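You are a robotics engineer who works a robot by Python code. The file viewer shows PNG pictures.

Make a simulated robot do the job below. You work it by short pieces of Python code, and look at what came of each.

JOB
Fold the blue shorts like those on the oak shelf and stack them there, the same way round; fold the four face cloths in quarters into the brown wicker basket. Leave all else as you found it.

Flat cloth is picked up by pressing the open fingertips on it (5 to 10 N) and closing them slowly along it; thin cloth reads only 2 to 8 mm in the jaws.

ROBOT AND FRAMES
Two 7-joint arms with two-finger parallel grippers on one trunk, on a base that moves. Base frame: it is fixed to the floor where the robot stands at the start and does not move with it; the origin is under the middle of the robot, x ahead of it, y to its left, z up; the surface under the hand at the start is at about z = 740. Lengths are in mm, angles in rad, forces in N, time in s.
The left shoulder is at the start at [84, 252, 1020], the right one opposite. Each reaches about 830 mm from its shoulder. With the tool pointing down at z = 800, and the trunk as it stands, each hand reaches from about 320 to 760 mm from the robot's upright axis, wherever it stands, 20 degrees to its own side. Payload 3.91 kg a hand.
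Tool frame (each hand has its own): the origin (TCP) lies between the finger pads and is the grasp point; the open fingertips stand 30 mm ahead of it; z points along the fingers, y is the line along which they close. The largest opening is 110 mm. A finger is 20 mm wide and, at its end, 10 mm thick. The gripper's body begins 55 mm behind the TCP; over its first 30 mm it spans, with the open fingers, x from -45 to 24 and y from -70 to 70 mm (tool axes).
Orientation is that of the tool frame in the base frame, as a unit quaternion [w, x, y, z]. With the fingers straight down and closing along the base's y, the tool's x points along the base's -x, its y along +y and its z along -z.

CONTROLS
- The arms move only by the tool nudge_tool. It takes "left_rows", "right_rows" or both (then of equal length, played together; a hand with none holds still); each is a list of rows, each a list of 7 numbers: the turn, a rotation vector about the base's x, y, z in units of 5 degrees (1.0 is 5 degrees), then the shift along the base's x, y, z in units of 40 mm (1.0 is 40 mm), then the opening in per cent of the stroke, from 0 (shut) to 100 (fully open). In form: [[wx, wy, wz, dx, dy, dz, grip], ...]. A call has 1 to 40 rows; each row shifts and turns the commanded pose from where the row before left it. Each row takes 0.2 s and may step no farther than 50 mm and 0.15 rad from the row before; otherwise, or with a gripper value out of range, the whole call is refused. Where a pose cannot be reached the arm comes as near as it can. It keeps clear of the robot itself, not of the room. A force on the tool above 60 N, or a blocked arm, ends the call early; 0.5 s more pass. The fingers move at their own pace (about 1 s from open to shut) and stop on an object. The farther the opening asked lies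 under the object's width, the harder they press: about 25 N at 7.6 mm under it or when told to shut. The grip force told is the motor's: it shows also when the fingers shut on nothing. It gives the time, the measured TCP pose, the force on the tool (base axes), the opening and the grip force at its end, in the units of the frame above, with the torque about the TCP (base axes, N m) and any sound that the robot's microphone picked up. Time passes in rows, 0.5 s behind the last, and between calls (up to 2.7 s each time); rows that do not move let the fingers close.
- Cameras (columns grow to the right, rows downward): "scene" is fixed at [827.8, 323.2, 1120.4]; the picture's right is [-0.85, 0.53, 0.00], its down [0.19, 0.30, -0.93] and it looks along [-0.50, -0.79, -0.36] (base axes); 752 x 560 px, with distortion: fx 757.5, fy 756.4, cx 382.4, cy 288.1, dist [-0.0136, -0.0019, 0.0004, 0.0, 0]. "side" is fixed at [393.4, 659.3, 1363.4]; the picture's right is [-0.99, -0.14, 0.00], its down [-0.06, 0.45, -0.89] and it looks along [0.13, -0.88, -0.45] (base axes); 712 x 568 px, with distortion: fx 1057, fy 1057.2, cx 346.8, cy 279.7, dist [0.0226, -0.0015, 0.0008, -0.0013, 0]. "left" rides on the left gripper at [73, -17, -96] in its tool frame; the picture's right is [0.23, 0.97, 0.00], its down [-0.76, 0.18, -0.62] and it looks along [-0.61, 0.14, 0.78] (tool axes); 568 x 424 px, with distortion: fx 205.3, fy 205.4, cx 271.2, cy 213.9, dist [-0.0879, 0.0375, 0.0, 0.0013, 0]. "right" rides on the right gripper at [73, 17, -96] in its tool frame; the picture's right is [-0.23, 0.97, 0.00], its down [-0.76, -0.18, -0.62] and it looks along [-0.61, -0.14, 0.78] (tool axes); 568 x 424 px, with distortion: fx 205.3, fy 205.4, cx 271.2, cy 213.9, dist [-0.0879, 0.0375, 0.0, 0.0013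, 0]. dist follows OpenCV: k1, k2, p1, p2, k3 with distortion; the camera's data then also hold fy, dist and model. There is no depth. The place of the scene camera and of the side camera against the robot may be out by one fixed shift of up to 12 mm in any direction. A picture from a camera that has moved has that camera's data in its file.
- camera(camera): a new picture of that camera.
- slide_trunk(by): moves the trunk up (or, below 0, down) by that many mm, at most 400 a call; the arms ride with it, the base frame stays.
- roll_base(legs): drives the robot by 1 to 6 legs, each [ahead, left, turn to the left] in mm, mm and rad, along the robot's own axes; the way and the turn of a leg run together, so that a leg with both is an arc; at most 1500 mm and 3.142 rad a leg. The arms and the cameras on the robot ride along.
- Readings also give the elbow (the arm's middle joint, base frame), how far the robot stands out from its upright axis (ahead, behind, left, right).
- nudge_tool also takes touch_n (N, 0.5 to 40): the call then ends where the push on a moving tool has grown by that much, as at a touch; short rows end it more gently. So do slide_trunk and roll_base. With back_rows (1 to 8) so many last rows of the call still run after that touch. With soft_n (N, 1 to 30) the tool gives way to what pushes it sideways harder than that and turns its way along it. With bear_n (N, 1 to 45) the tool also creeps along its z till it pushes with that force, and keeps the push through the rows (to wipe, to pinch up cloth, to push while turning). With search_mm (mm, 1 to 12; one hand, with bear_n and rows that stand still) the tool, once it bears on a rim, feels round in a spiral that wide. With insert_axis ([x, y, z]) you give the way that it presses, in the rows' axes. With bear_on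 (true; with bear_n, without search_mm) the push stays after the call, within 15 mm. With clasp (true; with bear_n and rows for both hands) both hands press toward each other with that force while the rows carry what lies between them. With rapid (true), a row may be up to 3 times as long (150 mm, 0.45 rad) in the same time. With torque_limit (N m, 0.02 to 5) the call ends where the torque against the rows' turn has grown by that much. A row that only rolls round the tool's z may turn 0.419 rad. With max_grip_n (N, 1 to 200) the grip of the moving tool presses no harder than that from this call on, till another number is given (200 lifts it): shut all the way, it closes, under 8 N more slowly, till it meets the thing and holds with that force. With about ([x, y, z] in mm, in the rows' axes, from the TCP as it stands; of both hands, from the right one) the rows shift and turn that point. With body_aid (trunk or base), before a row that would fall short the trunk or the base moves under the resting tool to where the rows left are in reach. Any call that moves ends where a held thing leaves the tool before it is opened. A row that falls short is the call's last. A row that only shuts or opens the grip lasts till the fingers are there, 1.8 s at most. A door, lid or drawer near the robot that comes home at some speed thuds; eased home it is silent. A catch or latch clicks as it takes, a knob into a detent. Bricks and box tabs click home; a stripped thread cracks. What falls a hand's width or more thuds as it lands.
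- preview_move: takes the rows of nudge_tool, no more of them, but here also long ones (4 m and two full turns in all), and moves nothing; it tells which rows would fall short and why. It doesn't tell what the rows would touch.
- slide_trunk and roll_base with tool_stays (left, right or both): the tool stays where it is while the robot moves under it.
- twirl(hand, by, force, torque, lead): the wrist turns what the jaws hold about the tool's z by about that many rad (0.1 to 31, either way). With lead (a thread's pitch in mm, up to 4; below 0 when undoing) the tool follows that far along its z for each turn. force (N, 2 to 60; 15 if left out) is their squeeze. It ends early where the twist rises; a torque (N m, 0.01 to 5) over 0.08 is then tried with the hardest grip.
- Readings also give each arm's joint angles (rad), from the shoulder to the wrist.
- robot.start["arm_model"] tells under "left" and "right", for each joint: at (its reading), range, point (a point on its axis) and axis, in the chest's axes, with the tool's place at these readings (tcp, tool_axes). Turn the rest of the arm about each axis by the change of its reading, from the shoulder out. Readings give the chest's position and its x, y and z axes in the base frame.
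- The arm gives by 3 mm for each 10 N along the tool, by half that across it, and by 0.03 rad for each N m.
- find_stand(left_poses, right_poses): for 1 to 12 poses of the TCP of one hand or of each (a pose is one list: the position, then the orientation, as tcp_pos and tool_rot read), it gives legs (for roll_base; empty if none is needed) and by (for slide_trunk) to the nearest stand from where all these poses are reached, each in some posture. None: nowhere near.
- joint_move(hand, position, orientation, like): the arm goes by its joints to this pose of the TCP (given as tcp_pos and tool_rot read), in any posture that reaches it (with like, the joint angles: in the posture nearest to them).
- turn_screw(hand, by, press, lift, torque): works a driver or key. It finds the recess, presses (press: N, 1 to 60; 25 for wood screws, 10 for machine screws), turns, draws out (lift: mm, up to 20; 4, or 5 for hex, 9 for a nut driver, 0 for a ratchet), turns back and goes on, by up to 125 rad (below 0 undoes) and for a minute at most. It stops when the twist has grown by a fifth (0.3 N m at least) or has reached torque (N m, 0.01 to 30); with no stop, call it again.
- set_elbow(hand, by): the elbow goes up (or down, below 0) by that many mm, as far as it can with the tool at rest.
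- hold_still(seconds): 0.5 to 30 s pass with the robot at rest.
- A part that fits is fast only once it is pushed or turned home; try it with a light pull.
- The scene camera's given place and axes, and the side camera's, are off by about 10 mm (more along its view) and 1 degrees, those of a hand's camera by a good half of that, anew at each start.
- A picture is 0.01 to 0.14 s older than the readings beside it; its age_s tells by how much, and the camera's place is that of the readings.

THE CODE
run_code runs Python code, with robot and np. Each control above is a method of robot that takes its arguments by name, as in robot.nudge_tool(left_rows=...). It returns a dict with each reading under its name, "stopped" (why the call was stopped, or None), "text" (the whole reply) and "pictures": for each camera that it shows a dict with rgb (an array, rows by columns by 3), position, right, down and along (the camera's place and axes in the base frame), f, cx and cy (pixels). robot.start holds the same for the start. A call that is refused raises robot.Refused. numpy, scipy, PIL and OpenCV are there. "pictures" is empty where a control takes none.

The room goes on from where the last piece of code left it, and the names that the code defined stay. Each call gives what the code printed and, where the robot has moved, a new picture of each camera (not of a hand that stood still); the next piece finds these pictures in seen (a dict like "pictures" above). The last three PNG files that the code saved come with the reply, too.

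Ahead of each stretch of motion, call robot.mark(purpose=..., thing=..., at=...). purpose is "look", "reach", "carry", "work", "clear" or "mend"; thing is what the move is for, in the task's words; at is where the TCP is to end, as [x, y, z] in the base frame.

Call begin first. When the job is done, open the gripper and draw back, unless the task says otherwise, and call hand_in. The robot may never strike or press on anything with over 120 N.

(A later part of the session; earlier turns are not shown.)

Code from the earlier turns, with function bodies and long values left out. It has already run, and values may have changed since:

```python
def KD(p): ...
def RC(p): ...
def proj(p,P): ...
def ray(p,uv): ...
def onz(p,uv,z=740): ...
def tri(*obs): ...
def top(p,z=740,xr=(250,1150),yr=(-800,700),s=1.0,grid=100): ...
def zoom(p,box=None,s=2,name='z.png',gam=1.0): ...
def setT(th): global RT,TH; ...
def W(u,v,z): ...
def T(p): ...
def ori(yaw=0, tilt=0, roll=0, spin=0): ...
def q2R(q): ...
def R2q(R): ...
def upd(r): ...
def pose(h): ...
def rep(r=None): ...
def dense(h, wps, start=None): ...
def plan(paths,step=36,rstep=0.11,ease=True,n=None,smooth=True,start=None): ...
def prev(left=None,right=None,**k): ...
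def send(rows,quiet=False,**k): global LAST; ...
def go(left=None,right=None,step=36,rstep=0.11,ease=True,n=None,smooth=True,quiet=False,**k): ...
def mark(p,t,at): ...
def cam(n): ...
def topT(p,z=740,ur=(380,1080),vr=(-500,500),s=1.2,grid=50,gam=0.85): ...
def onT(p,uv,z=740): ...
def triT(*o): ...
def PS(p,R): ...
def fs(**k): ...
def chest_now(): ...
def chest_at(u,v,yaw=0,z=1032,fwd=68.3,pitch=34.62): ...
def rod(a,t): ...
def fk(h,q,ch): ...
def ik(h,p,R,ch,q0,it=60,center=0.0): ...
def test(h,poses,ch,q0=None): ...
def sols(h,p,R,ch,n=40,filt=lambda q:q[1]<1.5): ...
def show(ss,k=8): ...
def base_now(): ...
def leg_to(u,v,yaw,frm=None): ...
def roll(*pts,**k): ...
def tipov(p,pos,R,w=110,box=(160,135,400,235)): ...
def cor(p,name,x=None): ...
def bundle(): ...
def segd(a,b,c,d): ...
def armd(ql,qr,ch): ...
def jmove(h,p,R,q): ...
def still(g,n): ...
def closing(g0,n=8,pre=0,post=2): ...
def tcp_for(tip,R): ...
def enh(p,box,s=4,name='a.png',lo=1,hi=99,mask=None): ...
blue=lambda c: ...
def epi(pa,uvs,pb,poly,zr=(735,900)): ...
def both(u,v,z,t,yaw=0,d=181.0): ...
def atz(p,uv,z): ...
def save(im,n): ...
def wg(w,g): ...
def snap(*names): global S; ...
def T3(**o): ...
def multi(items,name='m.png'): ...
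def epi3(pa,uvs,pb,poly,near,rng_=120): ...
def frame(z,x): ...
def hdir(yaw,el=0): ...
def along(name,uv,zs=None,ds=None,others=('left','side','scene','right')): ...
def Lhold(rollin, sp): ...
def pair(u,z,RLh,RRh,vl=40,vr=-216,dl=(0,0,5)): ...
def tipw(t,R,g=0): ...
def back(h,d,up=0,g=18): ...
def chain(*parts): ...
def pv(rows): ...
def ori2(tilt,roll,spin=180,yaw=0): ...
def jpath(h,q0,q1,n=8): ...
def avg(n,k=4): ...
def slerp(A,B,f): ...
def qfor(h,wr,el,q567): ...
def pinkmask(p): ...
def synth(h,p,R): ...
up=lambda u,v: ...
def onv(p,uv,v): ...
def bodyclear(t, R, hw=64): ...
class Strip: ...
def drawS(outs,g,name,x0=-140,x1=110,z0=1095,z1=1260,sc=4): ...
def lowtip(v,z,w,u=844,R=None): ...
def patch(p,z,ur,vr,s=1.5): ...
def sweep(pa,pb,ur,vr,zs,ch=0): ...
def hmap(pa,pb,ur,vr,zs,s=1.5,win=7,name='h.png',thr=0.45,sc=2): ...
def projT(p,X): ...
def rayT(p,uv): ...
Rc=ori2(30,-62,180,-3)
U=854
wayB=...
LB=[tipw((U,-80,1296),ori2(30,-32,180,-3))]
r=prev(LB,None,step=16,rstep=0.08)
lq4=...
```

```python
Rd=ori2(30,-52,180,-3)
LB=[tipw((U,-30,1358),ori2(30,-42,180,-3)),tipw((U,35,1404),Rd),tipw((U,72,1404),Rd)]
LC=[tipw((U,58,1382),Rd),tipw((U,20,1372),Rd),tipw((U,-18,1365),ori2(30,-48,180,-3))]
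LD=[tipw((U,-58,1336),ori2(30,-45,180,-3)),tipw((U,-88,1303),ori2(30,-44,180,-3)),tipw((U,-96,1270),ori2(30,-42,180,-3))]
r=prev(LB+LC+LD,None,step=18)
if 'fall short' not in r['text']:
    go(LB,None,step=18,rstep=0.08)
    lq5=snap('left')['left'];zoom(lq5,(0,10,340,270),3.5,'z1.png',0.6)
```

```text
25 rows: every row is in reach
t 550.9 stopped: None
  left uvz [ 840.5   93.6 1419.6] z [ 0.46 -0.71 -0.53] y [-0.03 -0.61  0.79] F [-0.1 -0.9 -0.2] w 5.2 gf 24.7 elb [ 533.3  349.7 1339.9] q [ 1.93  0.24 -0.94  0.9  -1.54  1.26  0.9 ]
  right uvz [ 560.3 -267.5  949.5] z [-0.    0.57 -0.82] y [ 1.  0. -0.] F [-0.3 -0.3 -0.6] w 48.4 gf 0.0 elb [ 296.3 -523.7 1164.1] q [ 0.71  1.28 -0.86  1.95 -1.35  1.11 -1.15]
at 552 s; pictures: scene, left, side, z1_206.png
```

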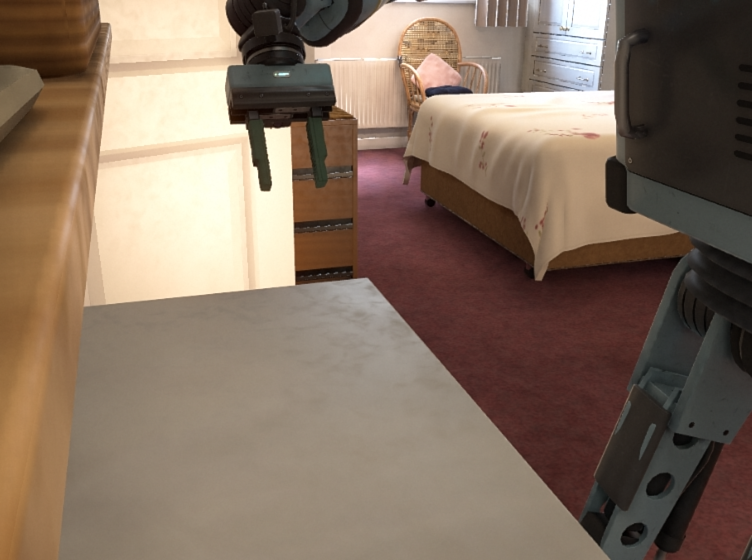

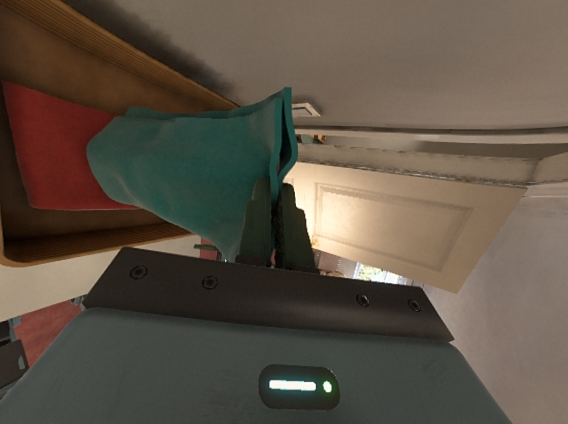

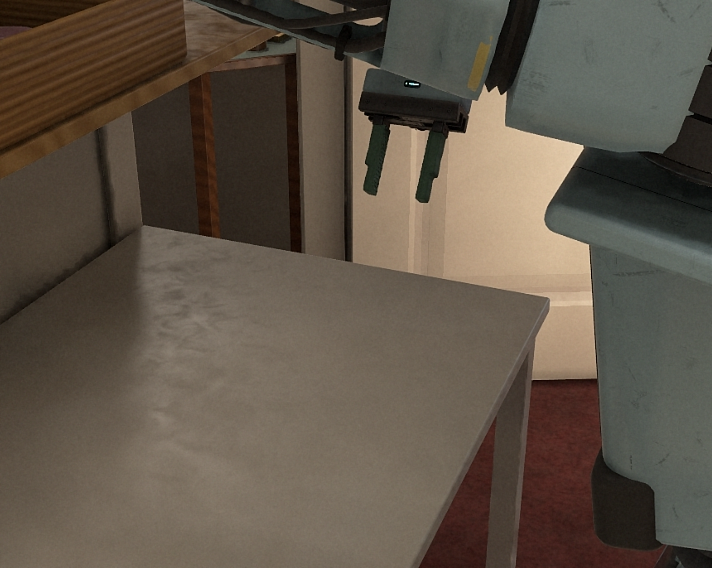

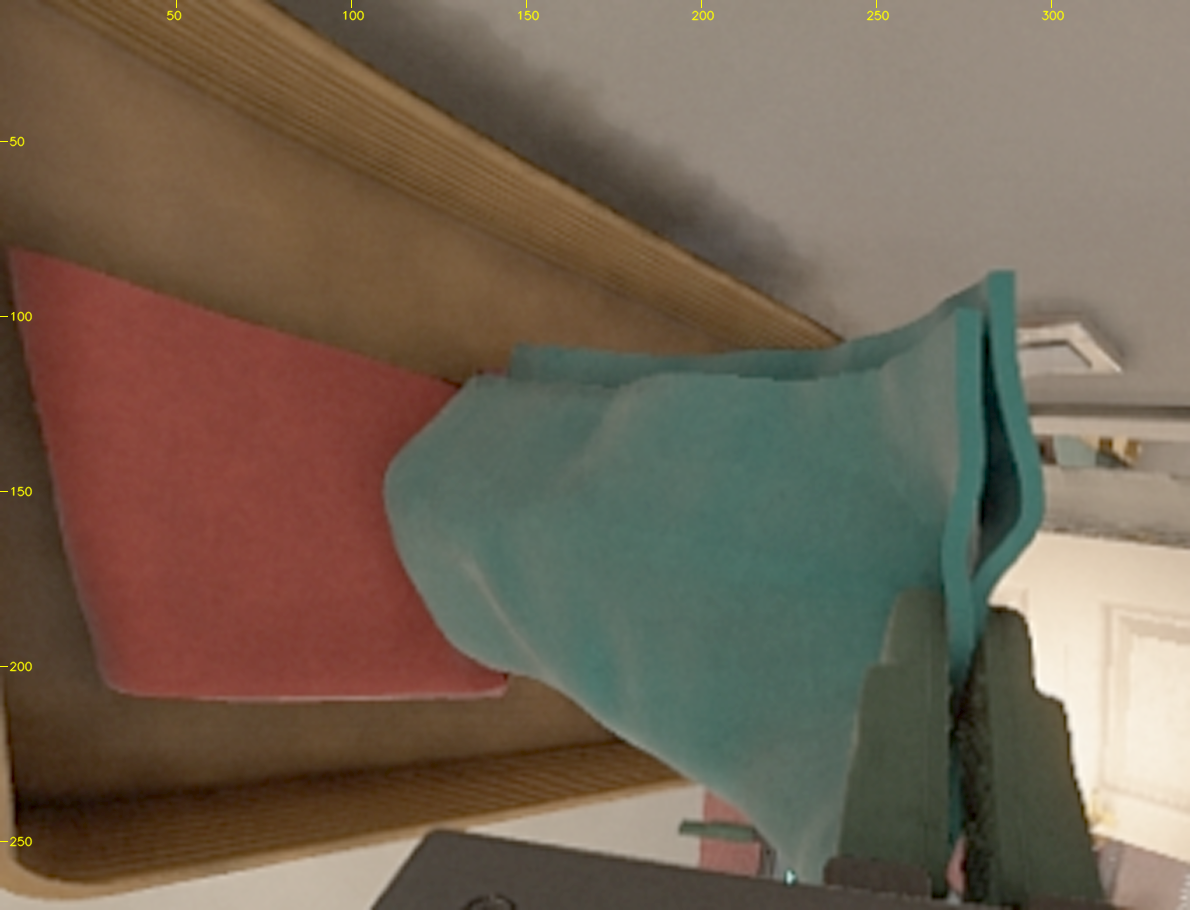

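```python
lq5=avg('left',3);zoom(lq5,(80,80,240,230),6,'z1.png',0.6)
for z in(1135,1150): print(onT(lq5,[(147,108),(136,117),(110,148),(128,193),(145,202)],z))
print(triT((lq5,(147,108)),(lq4,(85,84))))
sp=avg('side',3);zoom(sp,(0,0,200,70),6,'z2.png',0.5)
```

```text
[[ 939.5   32.  1135. ]
 [ 921.6   46.8 1135. ]
 [ 870.7   78.4 1135. ]
 [ 807.5   52.6 1135. ]
 [ 792.7   25.7 1135. ]]
[[ 936.2   39.4 1150. ]
 [ 919.1   53.6 1150. ]
 [ 870.3   83.7 1150. ]
 [ 810.    59.1 1150. ]
 [ 795.9   33.3 1150. ]]
(array([ 931.8,   35.7, 1141. ]), [6.2, 6.2])
at 556 s; pictures: z1_207.png, z2_208.png
```

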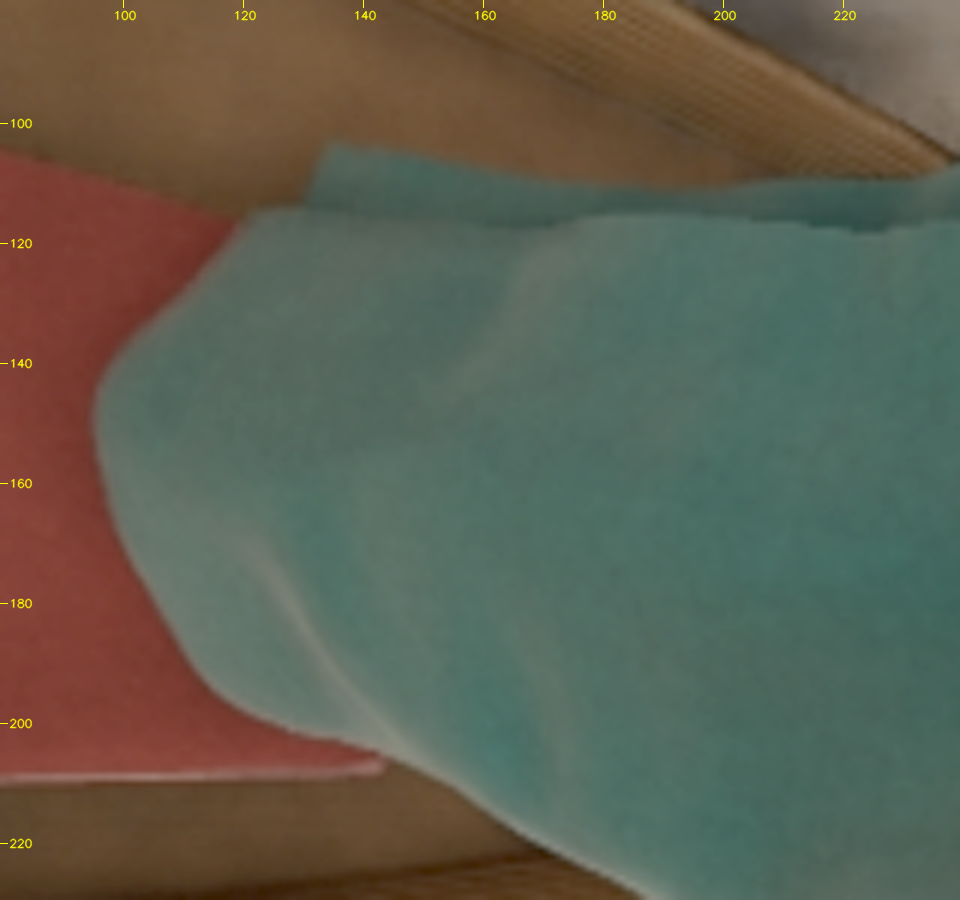

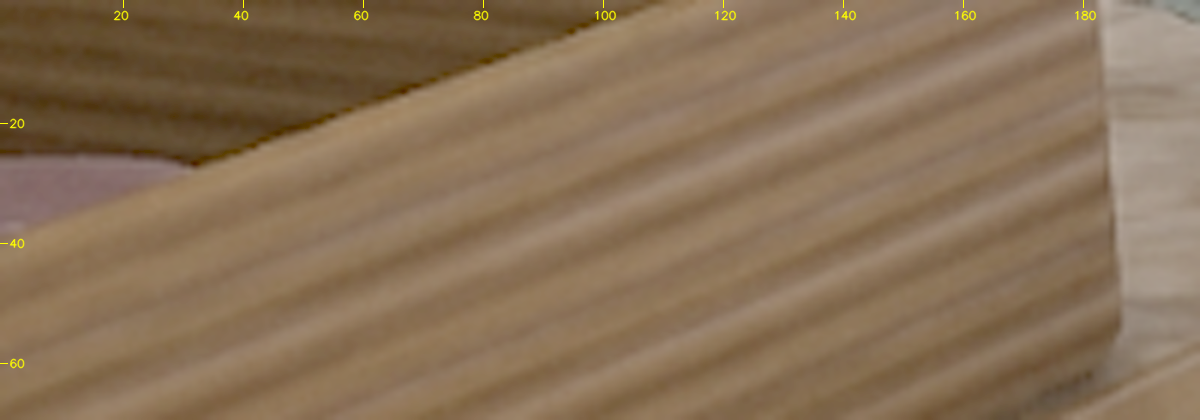

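```python
LC=[tipw((U,74,1384),Rd),tipw((U,58,1376),Rd),tipw((U,20,1372),Rd),tipw((U,-18,1365),ori2(30,-46,180,-3)),tipw((U,-52,1341),ori2(30,-40,180,-3))]
r=prev(LC,None,step=14)
if 'fall short' not in r['text']:
    mark('work','teal face cloth',LC[-1][0])
    go(LC,None,step=14,rstep=0.08)
    lq6=avg('left',3);zoom(lq6,(0,10,340,270),3.5,'z1.png',0.6);save(topT(lq6,1140,(740,980),(-130,130),3,20),'t1.png')
```

```text
13 rows: every row is in reach
t 558.5 stopped: None
  left uvz [ 839.9  -35.5 1361.2] z [ 0.47 -0.58 -0.66] y [-0.04 -0.77  0.64] F [-0.5 -0.8 -0.3] w 5.2 gf 24.9 elb [ 532.1  244.2 1350.3] q [ 1.98 -0.06 -1.1   0.69 -1.67  1.22  0.92]
  right uvz [ 560.4 -267.5  949.5] z [-0.    0.57 -0.82] y [ 1.  0. -0.] F [-0.3 -0.5 -0.6] w 48.4 gf 0.1 elb [ 296.3 -523.7 1164.1] q [ 0.71  1.28 -0.86  1.95 -1.35  1.11 -1.15]
at 559 s; pictures: scene, left, side, z1_209.png, t1_210.png
```

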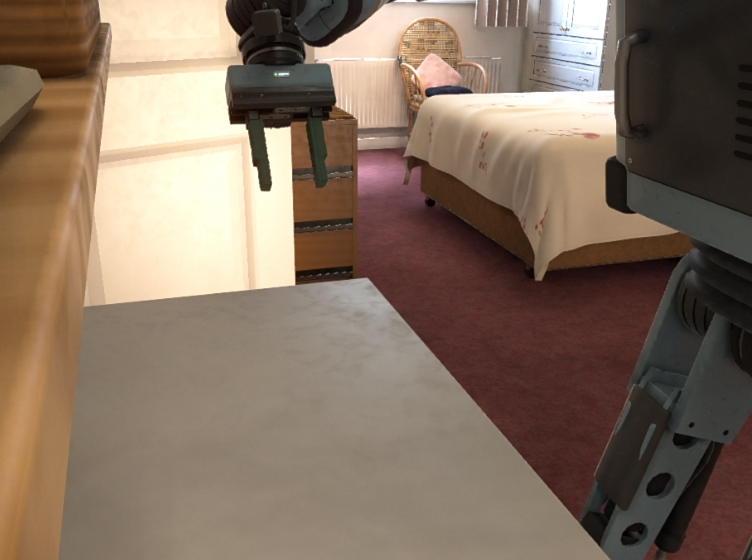

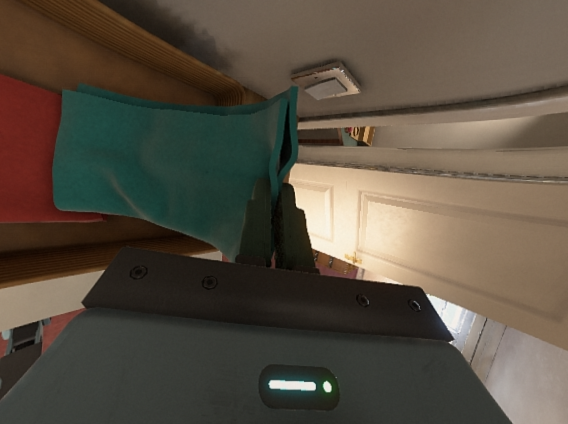

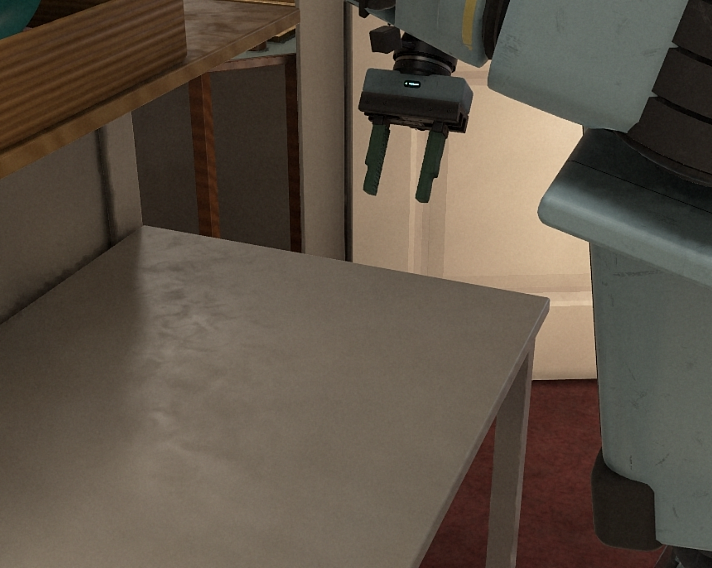

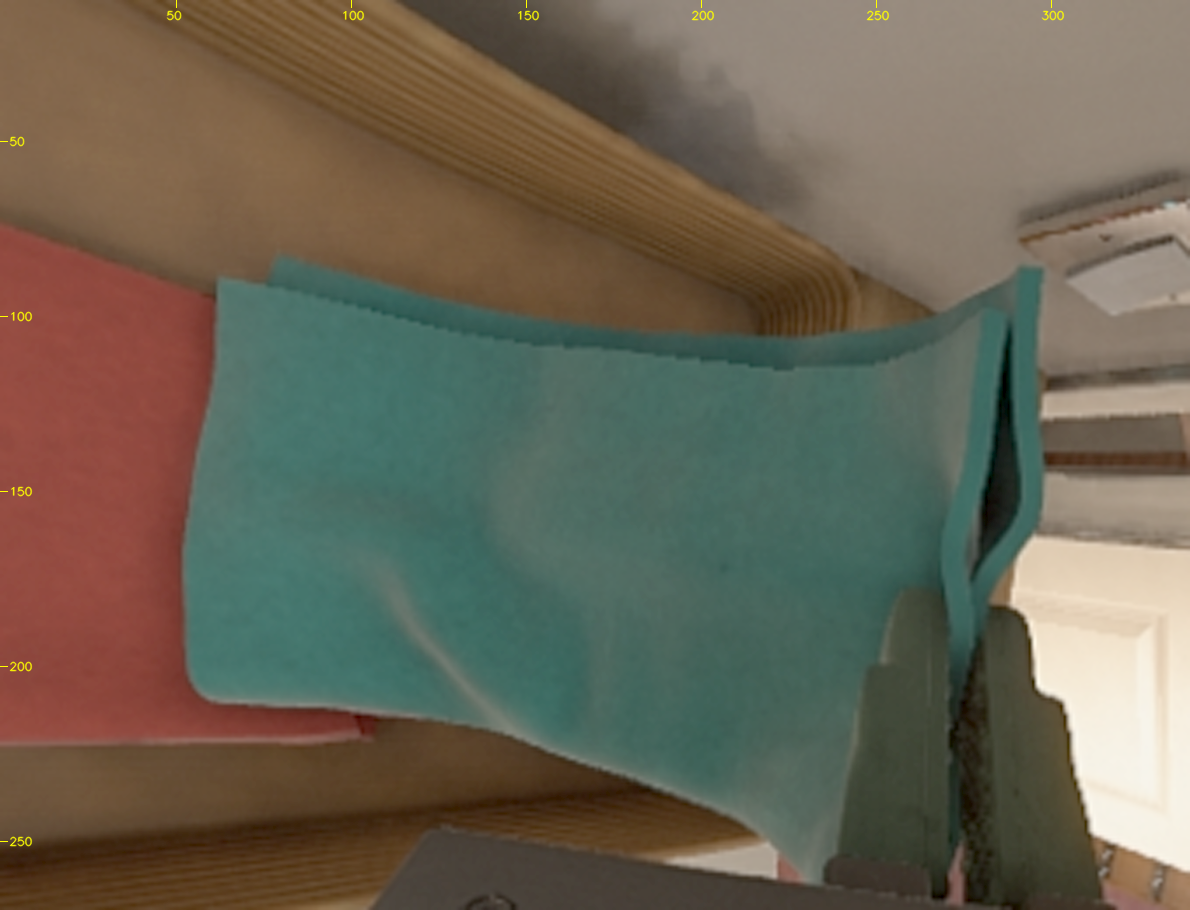

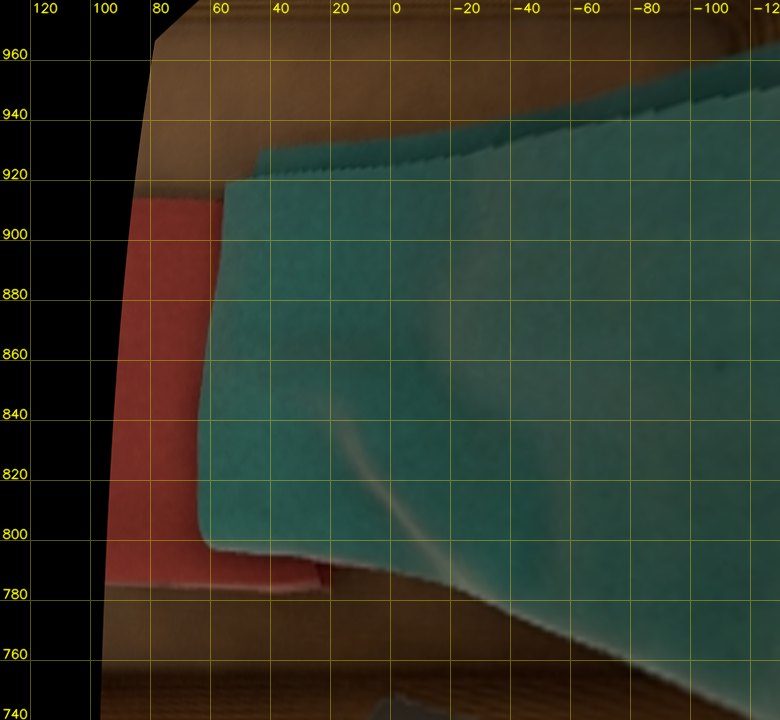

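```python
LD=[tipw((U,-82,1338),ori2(30,-49,180,-3)),tipw((U,-102,1310),ori2(30,-49,180,-3)),tipw((U,-98,1280),ori2(30,-43,180,-3)),tipw((U,-84,1256),ori2(30,-38,180,-3))]
test('left',[w[:2] for w in LD],chest_now())
r=prev(LD,None,step=12)
if 'fall short' not in r['text']:
    go(LD,None,step=12,rstep=0.08)
    lq7=avg('left',3);zoom(lq7,(0,10,340,270),3.5,'z1.png',0.6);save(topT(lq7,1140,(740,980),(-130,130),3,20),'t1.png')
```

```text
left [ 840.   -61.6 1355. ] err 0.0 0.0 q [ 1.91 -0.06 -1.06  0.75 -1.66  1.09  0.99] elbow [ 538.  246. 1330.] wrist [ 752.   67. 1463.]
left [ 840.   -81.6 1327. ] err 0.0 0.0 q [ 1.87 -0.09 -1.09  0.76 -1.69  1.04  1.01] elbow [ 540.  237. 1315.] wrist [ 752.   47. 1435.]
left [ 839.9  -79.5 1299. ] err 0.0 0.0 q [ 1.86 -0.09 -1.14  0.78 -1.72  1.07  1.01] elbow [ 540.  235. 1310.] wrist [ 751.   38. 1419.]
left [ 839.9  -67.2 1276.5] err 0.0 0.0 q [ 1.84 -0.07 -1.18  0.82 -1.75  1.11  1.01] elbow [ 542.  243. 1304.] wrist [ 750.   39. 1406.]
11 rows: every row is in reach
t 561.4 stopped: None
  left uvz [ 840.   -67.1 1276. ] z [ 0.47 -0.56 -0.69] y [-0.04 -0.79  0.61] F [ 0.  -1.2 -0.4] w 5.2 gf 24.7 elb [ 542.   242.6 1304.9] q [ 1.84 -0.07 -1.19  0.81 -1.75  1.11  1.  ]
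  right uvz [ 560.4 -267.6  949.6] z [-0.    0.57 -0.82] y [ 1.  0. -0.] F [-0.2 -0.3 -0.7] w 48.4 gf 0.1 elb [ 296.3 -523.7 1164.1] q [ 0.71  1.28 -0.86  1.95 -1.35  1.11 -1.15]
at 561 s; pictures: scene, left, side, z1_211.png, t1_212.png
```

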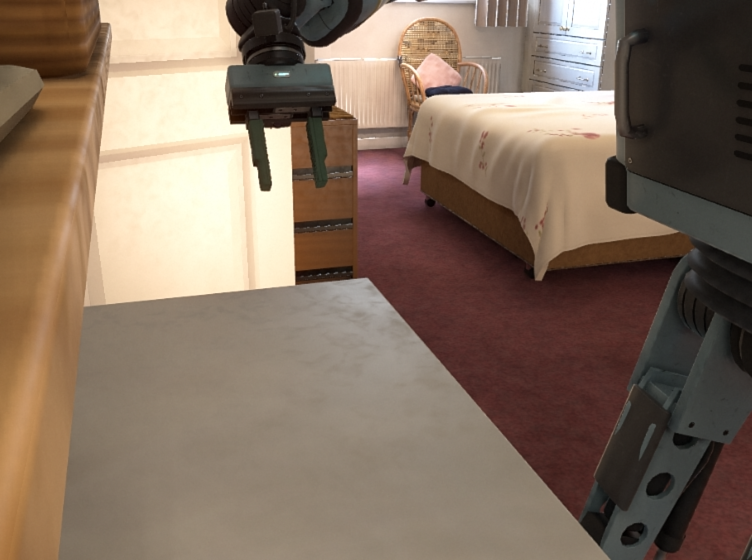

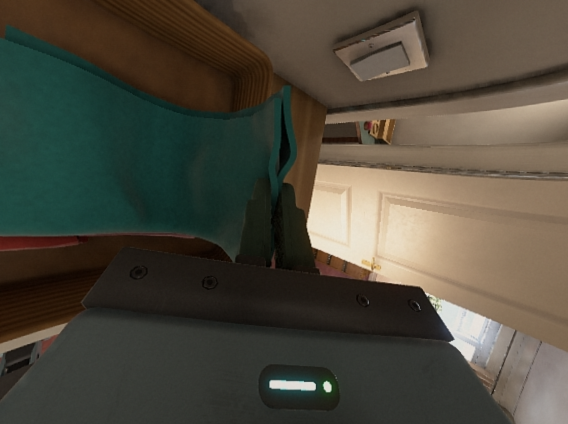

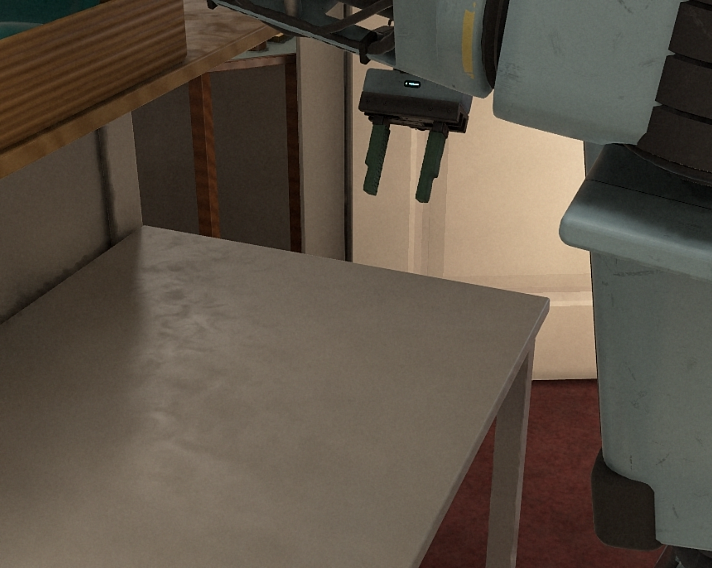

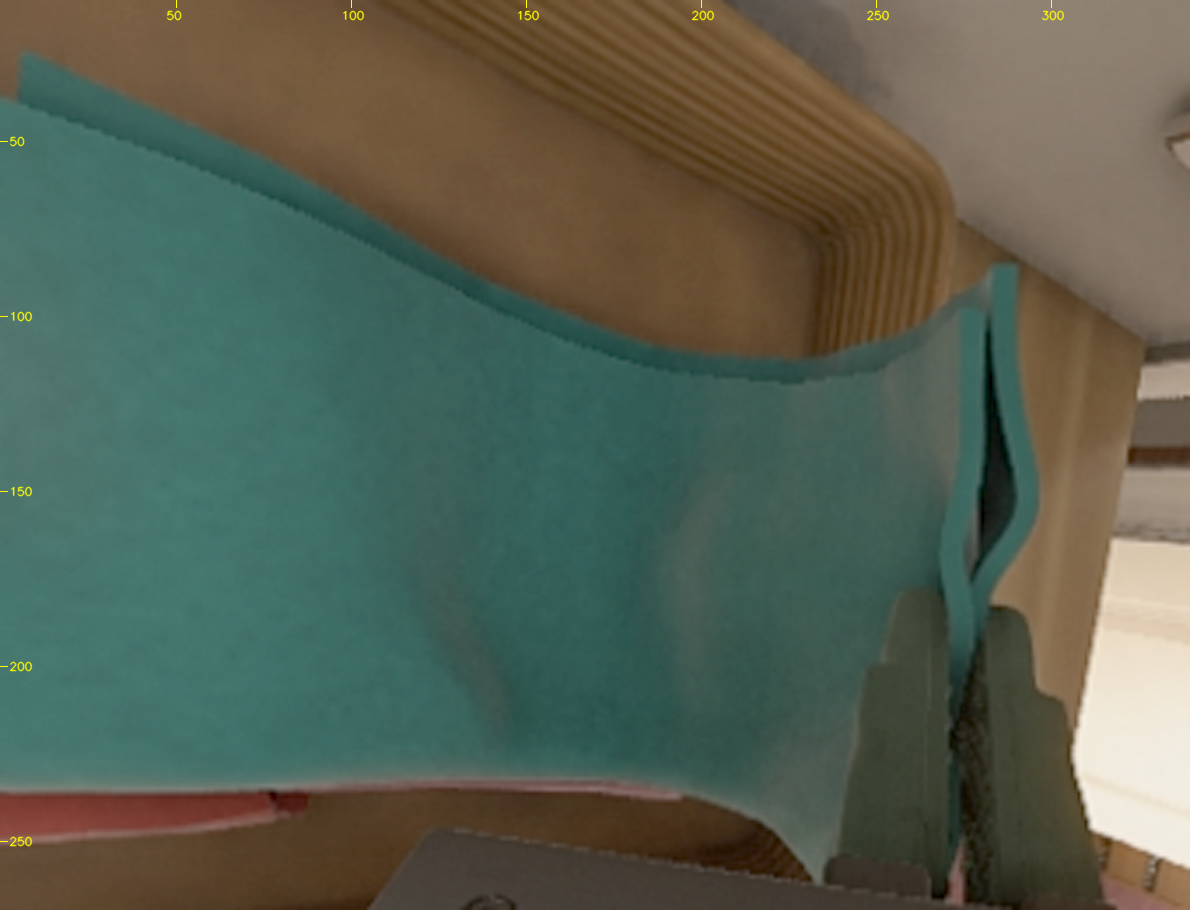

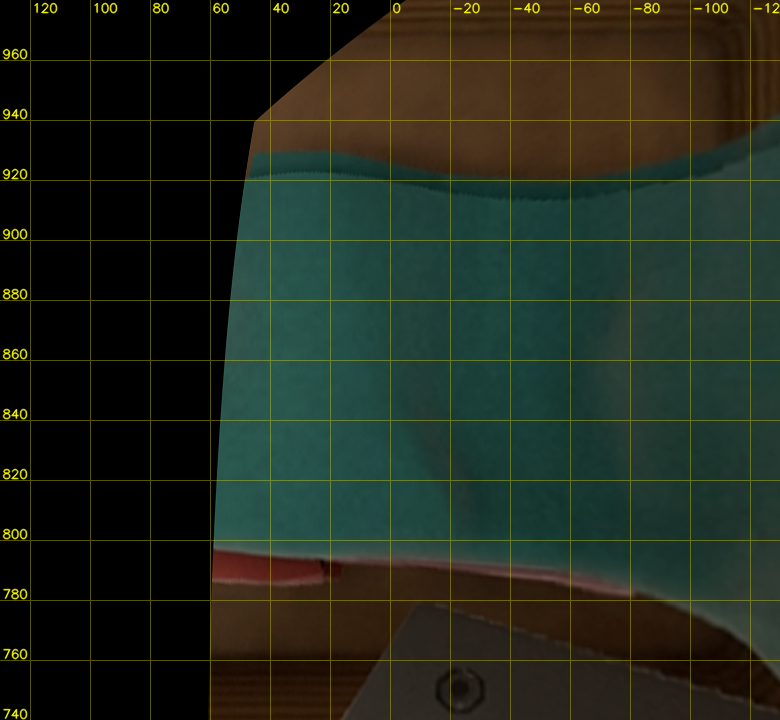

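```python
LD=[tipw((U,-88,1315),ori2(30,-47,180,-3)),tipw((U,-76,1360),ori2(30,-52,180,-3))]
test('left',[w[:2] for w in LD],chest_now())
r=prev(LD,None,step=16)
if 'fall short' not in r['text']:
    mark('mend','teal face cloth',LD[-1][0])
    go(LD,None,step=16,rstep=0.08)
    lq8=avg('left',3);zoom(lq8,(0,10,340,270),3.5,'z1.png',0.6);save(topT(lq8,1140,(740,980),(-130,130),3,20),'t1.png')
```

```text
left [ 840.   -68.2 1332.7] err 0.1 0.0 q [ 1.88 -0.07 -1.09  0.78 -1.68  1.08  1.  ] elbow [ 540.  244. 1321.] wrist [ 751.   57. 1445.]
left [ 840.1  -54.8 1376. ] err 0.1 0.0 q [ 1.93 -0.05 -1.03  0.74 -1.63  1.08  0.99] elbow [ 537.  250. 1336.] wrist [ 752.   80. 1477.]
8 rows: every row is in reach
t 563.5 stopped: None
  left uvz [ 839.6  -54.1 1377.1] z [ 0.46 -0.71 -0.53] y [-0.04 -0.61  0.79] F [-0.4 -0.7 -0.6] w 5.2 gf 25.3 elb [ 536.7  251.5 1336. ] q [ 1.93 -0.04 -1.03  0.75 -1.62  1.08  0.99]
  right uvz [ 560.4 -267.6  949.5] z [-0.    0.57 -0.82] y [ 1.  0. -0.] F [-0.4 -0.2 -0.6] w 48.4 gf 0.0 elb [ 296.3 -523.7 1164.1] q [ 0.71  1.28 -0.86  1.95 -1.35  1.11 -1.15]
at 565 s; pictures: scene, left, side, z1_213.png, t1_214.png
```

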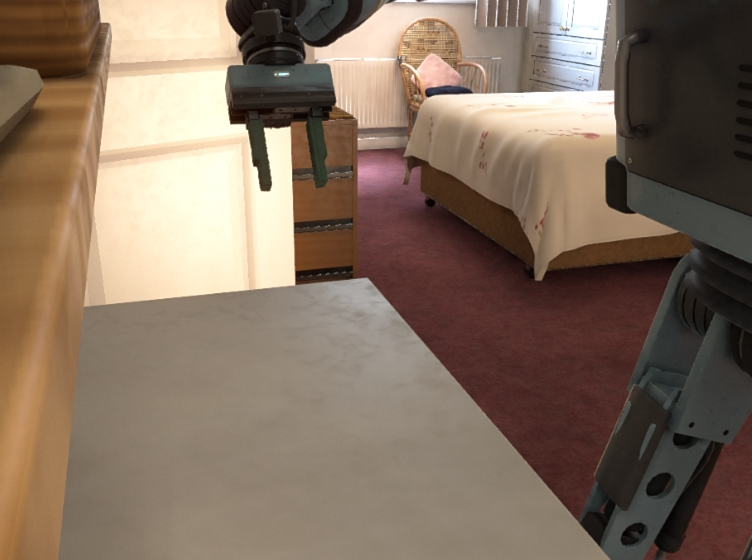

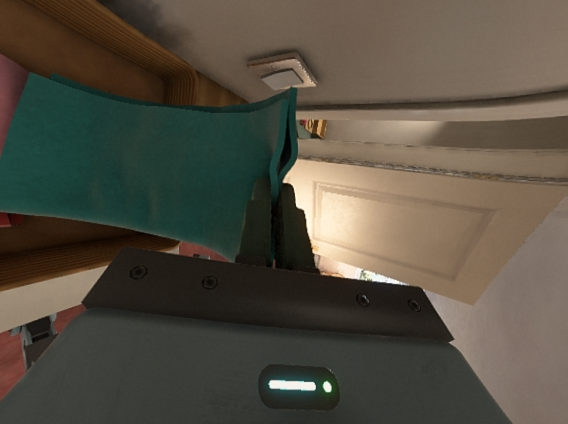

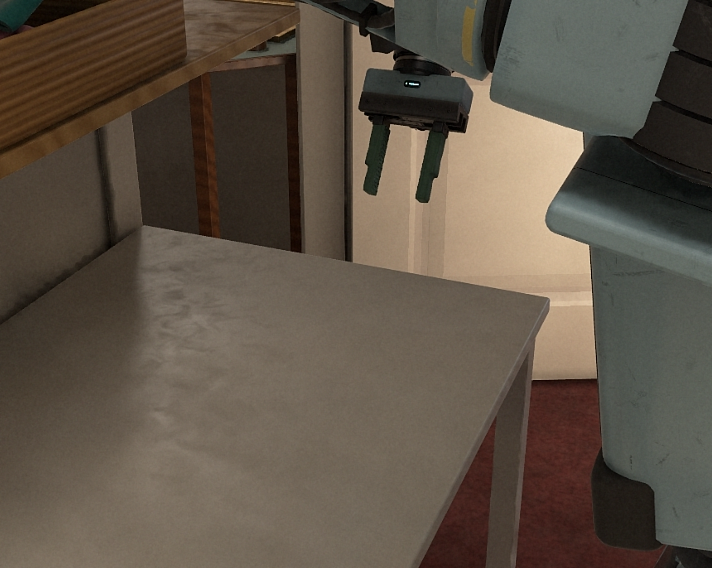

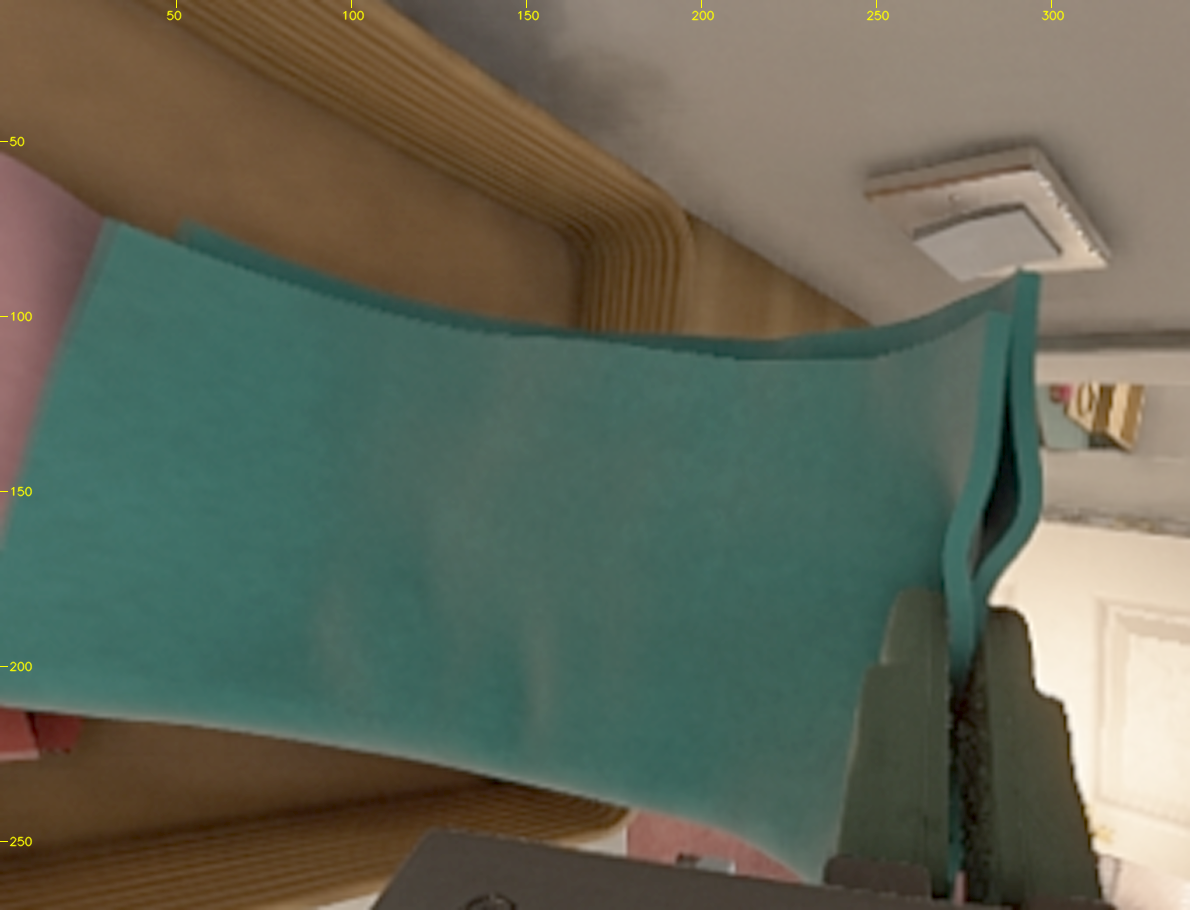

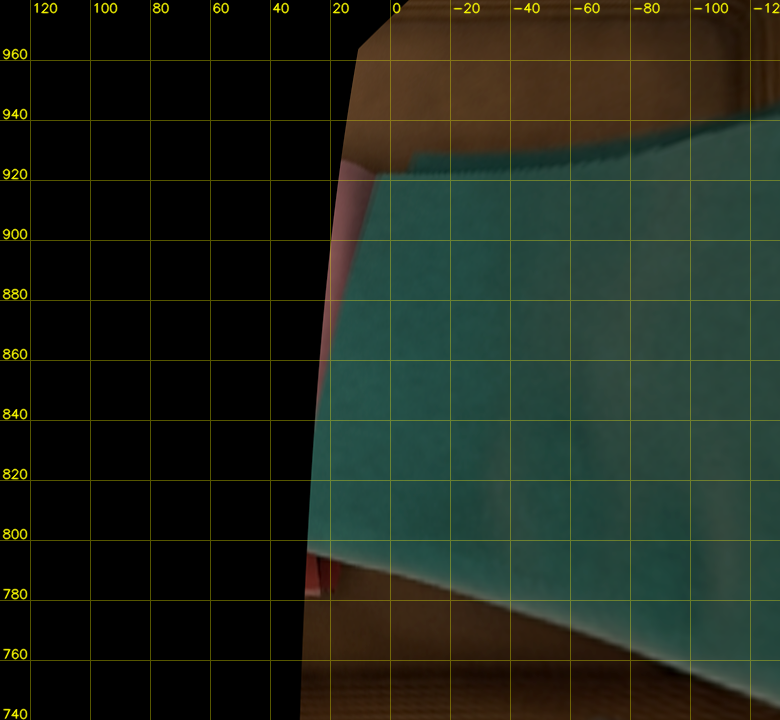

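```python
Y=5
LC=[tipw((U+2,-20,1393),ori2(30,-50,180,1)),tipw((U+3,45,1405),ori2(30,-50,180,Y)),tipw((U+3,66,1398),ori2(30,-50,180,Y))]
LC2=[tipw((U+3,56,1386),ori2(30,-49,180,Y)),tipw((U+3,10,1377),ori2(30,-47,180,Y)),tipw((U+3,-20,1370),ori2(30,-44,180,Y)),tipw((U+3,-45,1361),ori2(30,-42,180,Y))]
test('left',[w[:2] for w in LC2[-1:]],chest_now())
rows=chain((LC,None,dict(step=15,rstep=0.08)),(LC2,None,dict(step=11,rstep=0.08)))
if pv(rows):
    send(rows)
    lq9=avg('left',3);zoom(lq9,(0,10,340,270),3.5,'z1.png',0.6);save(topT(lq9,1140,(740,980),(-130,130),3,20),'t1.png')
```

```text
left [ 840.5  -29.  1380.3] err 0.0 0.0 q [ 2.01 -0.04 -1.14  0.75 -1.72  1.19  1.12] elbow [ 530.  253. 1360.] wrist [ 736.   72. 1503.]
25 rows: every row is in reach
t 569.9 stopped: None
  left uvz [ 840.5  -29.9 1379.7] z [ 0.55 -0.53 -0.64] y [ 0.07 -0.74  0.67] F [-0.  -1.1 -0.5] w 5.2 gf 25.3 elb [ 530.6  251.  1357. ] q [ 2.   -0.04 -1.12  0.76 -1.75  1.2   1.12]
  right uvz [ 560.4 -267.4  949.6] z [-0.    0.57 -0.82] y [ 1.  0. -0.] F [-0.4 -0.5 -0.3] w 48.4 gf 0.1 elb [ 296.3 -523.7 1164.1] q [ 0.71  1.28 -0.86  1.95 -1.35  1.11 -1.15]
at 570 s; pictures: scene, left, side, z1_215.png, t1_216.png
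```

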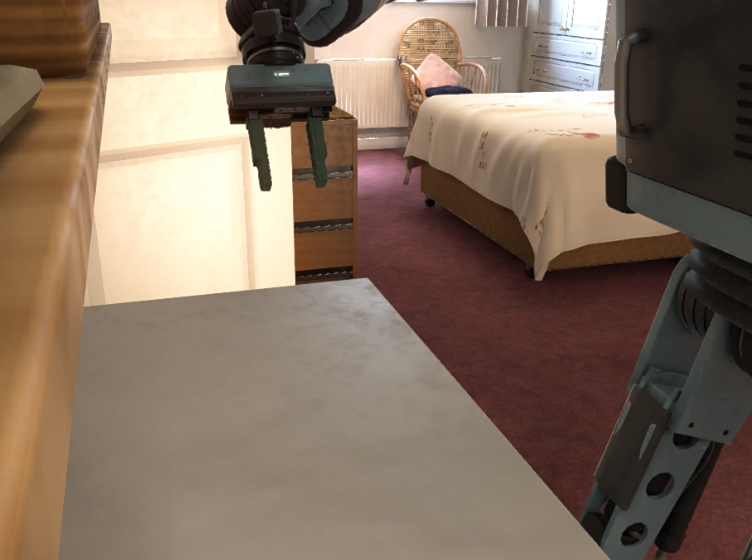

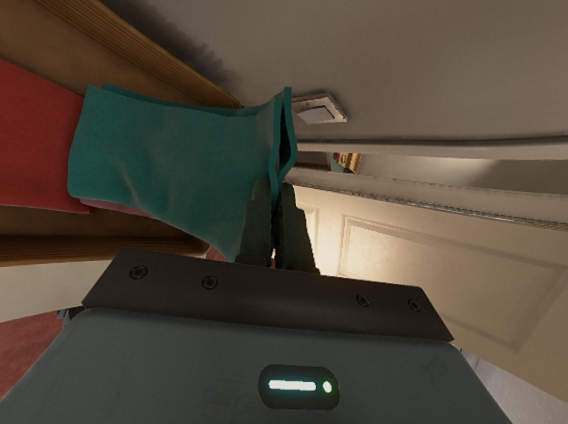

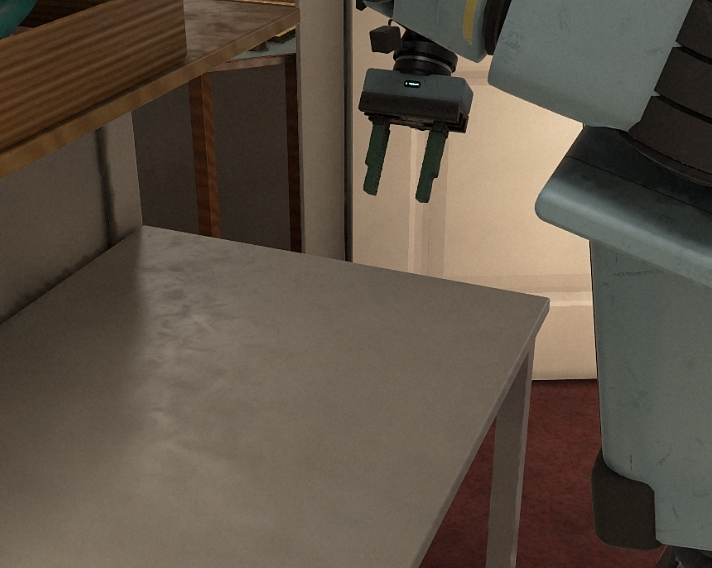

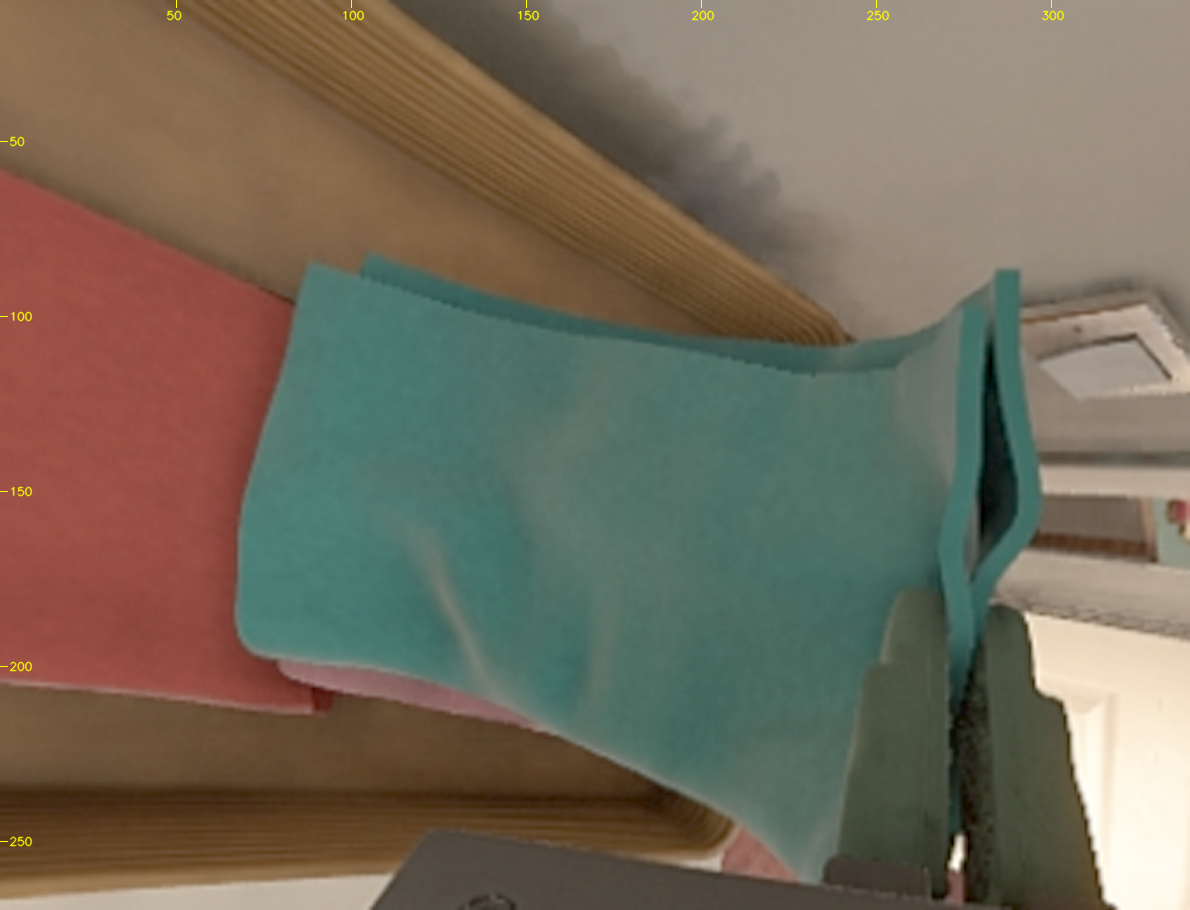

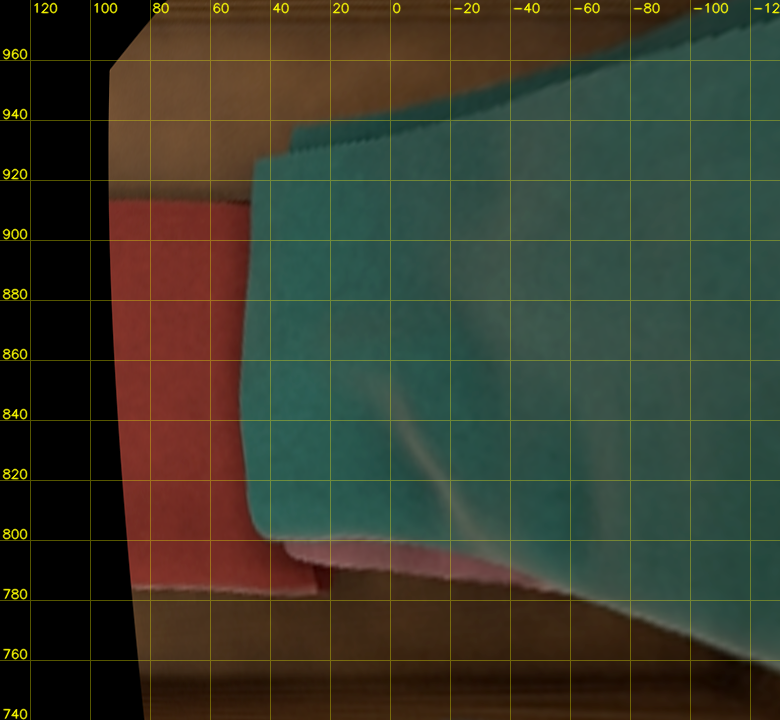

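```python
U=857
LD=[tipw((U,-72,1336),ori2(30,-44,180,4)),tipw((U,-98,1300),ori2(30,-44,180,3)),tipw((U,-102,1270),ori2(30,-43,180,3)),tipw((U,-90,1243),ori2(30,-43,180,3)),tipw((U+2,-62,1212),ori2(30,-46,180,3)),tipw((U+4,-32,1193),ori2(30,-50,180,3))]
r=prev(LD,None,step=14)
if 'fall short' not in r['text']:
    mark('work','teal face cloth',tcp_for(W(858,22,1160),ori2(30,-52,180,3)))
    go(LD,None,step=14,rstep=0.08)
    lq10=avg('left',3);zoom(lq10,(40,20,340,270),4,'z1.png',0.6);save(topT(lq10,1143,(740,980),(-130,130),3,20),'t1.png')
```

```text
17 rows: every row is in reach
t 573.9 stopped: None
  left uvz [ 845.1  -12.4 1210.3] z [ 0.53 -0.64 -0.56] y [ 0.03 -0.64  0.77] F [-0.4 -1.  -0.3] w 5.2 gf 25.2 elb [ 546.5  331.5 1232. ] q [ 1.62  0.2  -1.19  1.2  -1.88  0.89  1.26]
  right uvz [ 560.3 -267.5  949.6] z [-0.    0.57 -0.82] y [ 1.  0. -0.] F [-0.2 -0.3 -0.5] w 48.4 gf 0.1 elb [ 296.3 -523.7 1164.1] q [ 0.71  1.28 -0.86  1.95 -1.35  1.11 -1.15]
at 574 s; pictures: scene, left, side, z1_217.png, t1_218.png
```

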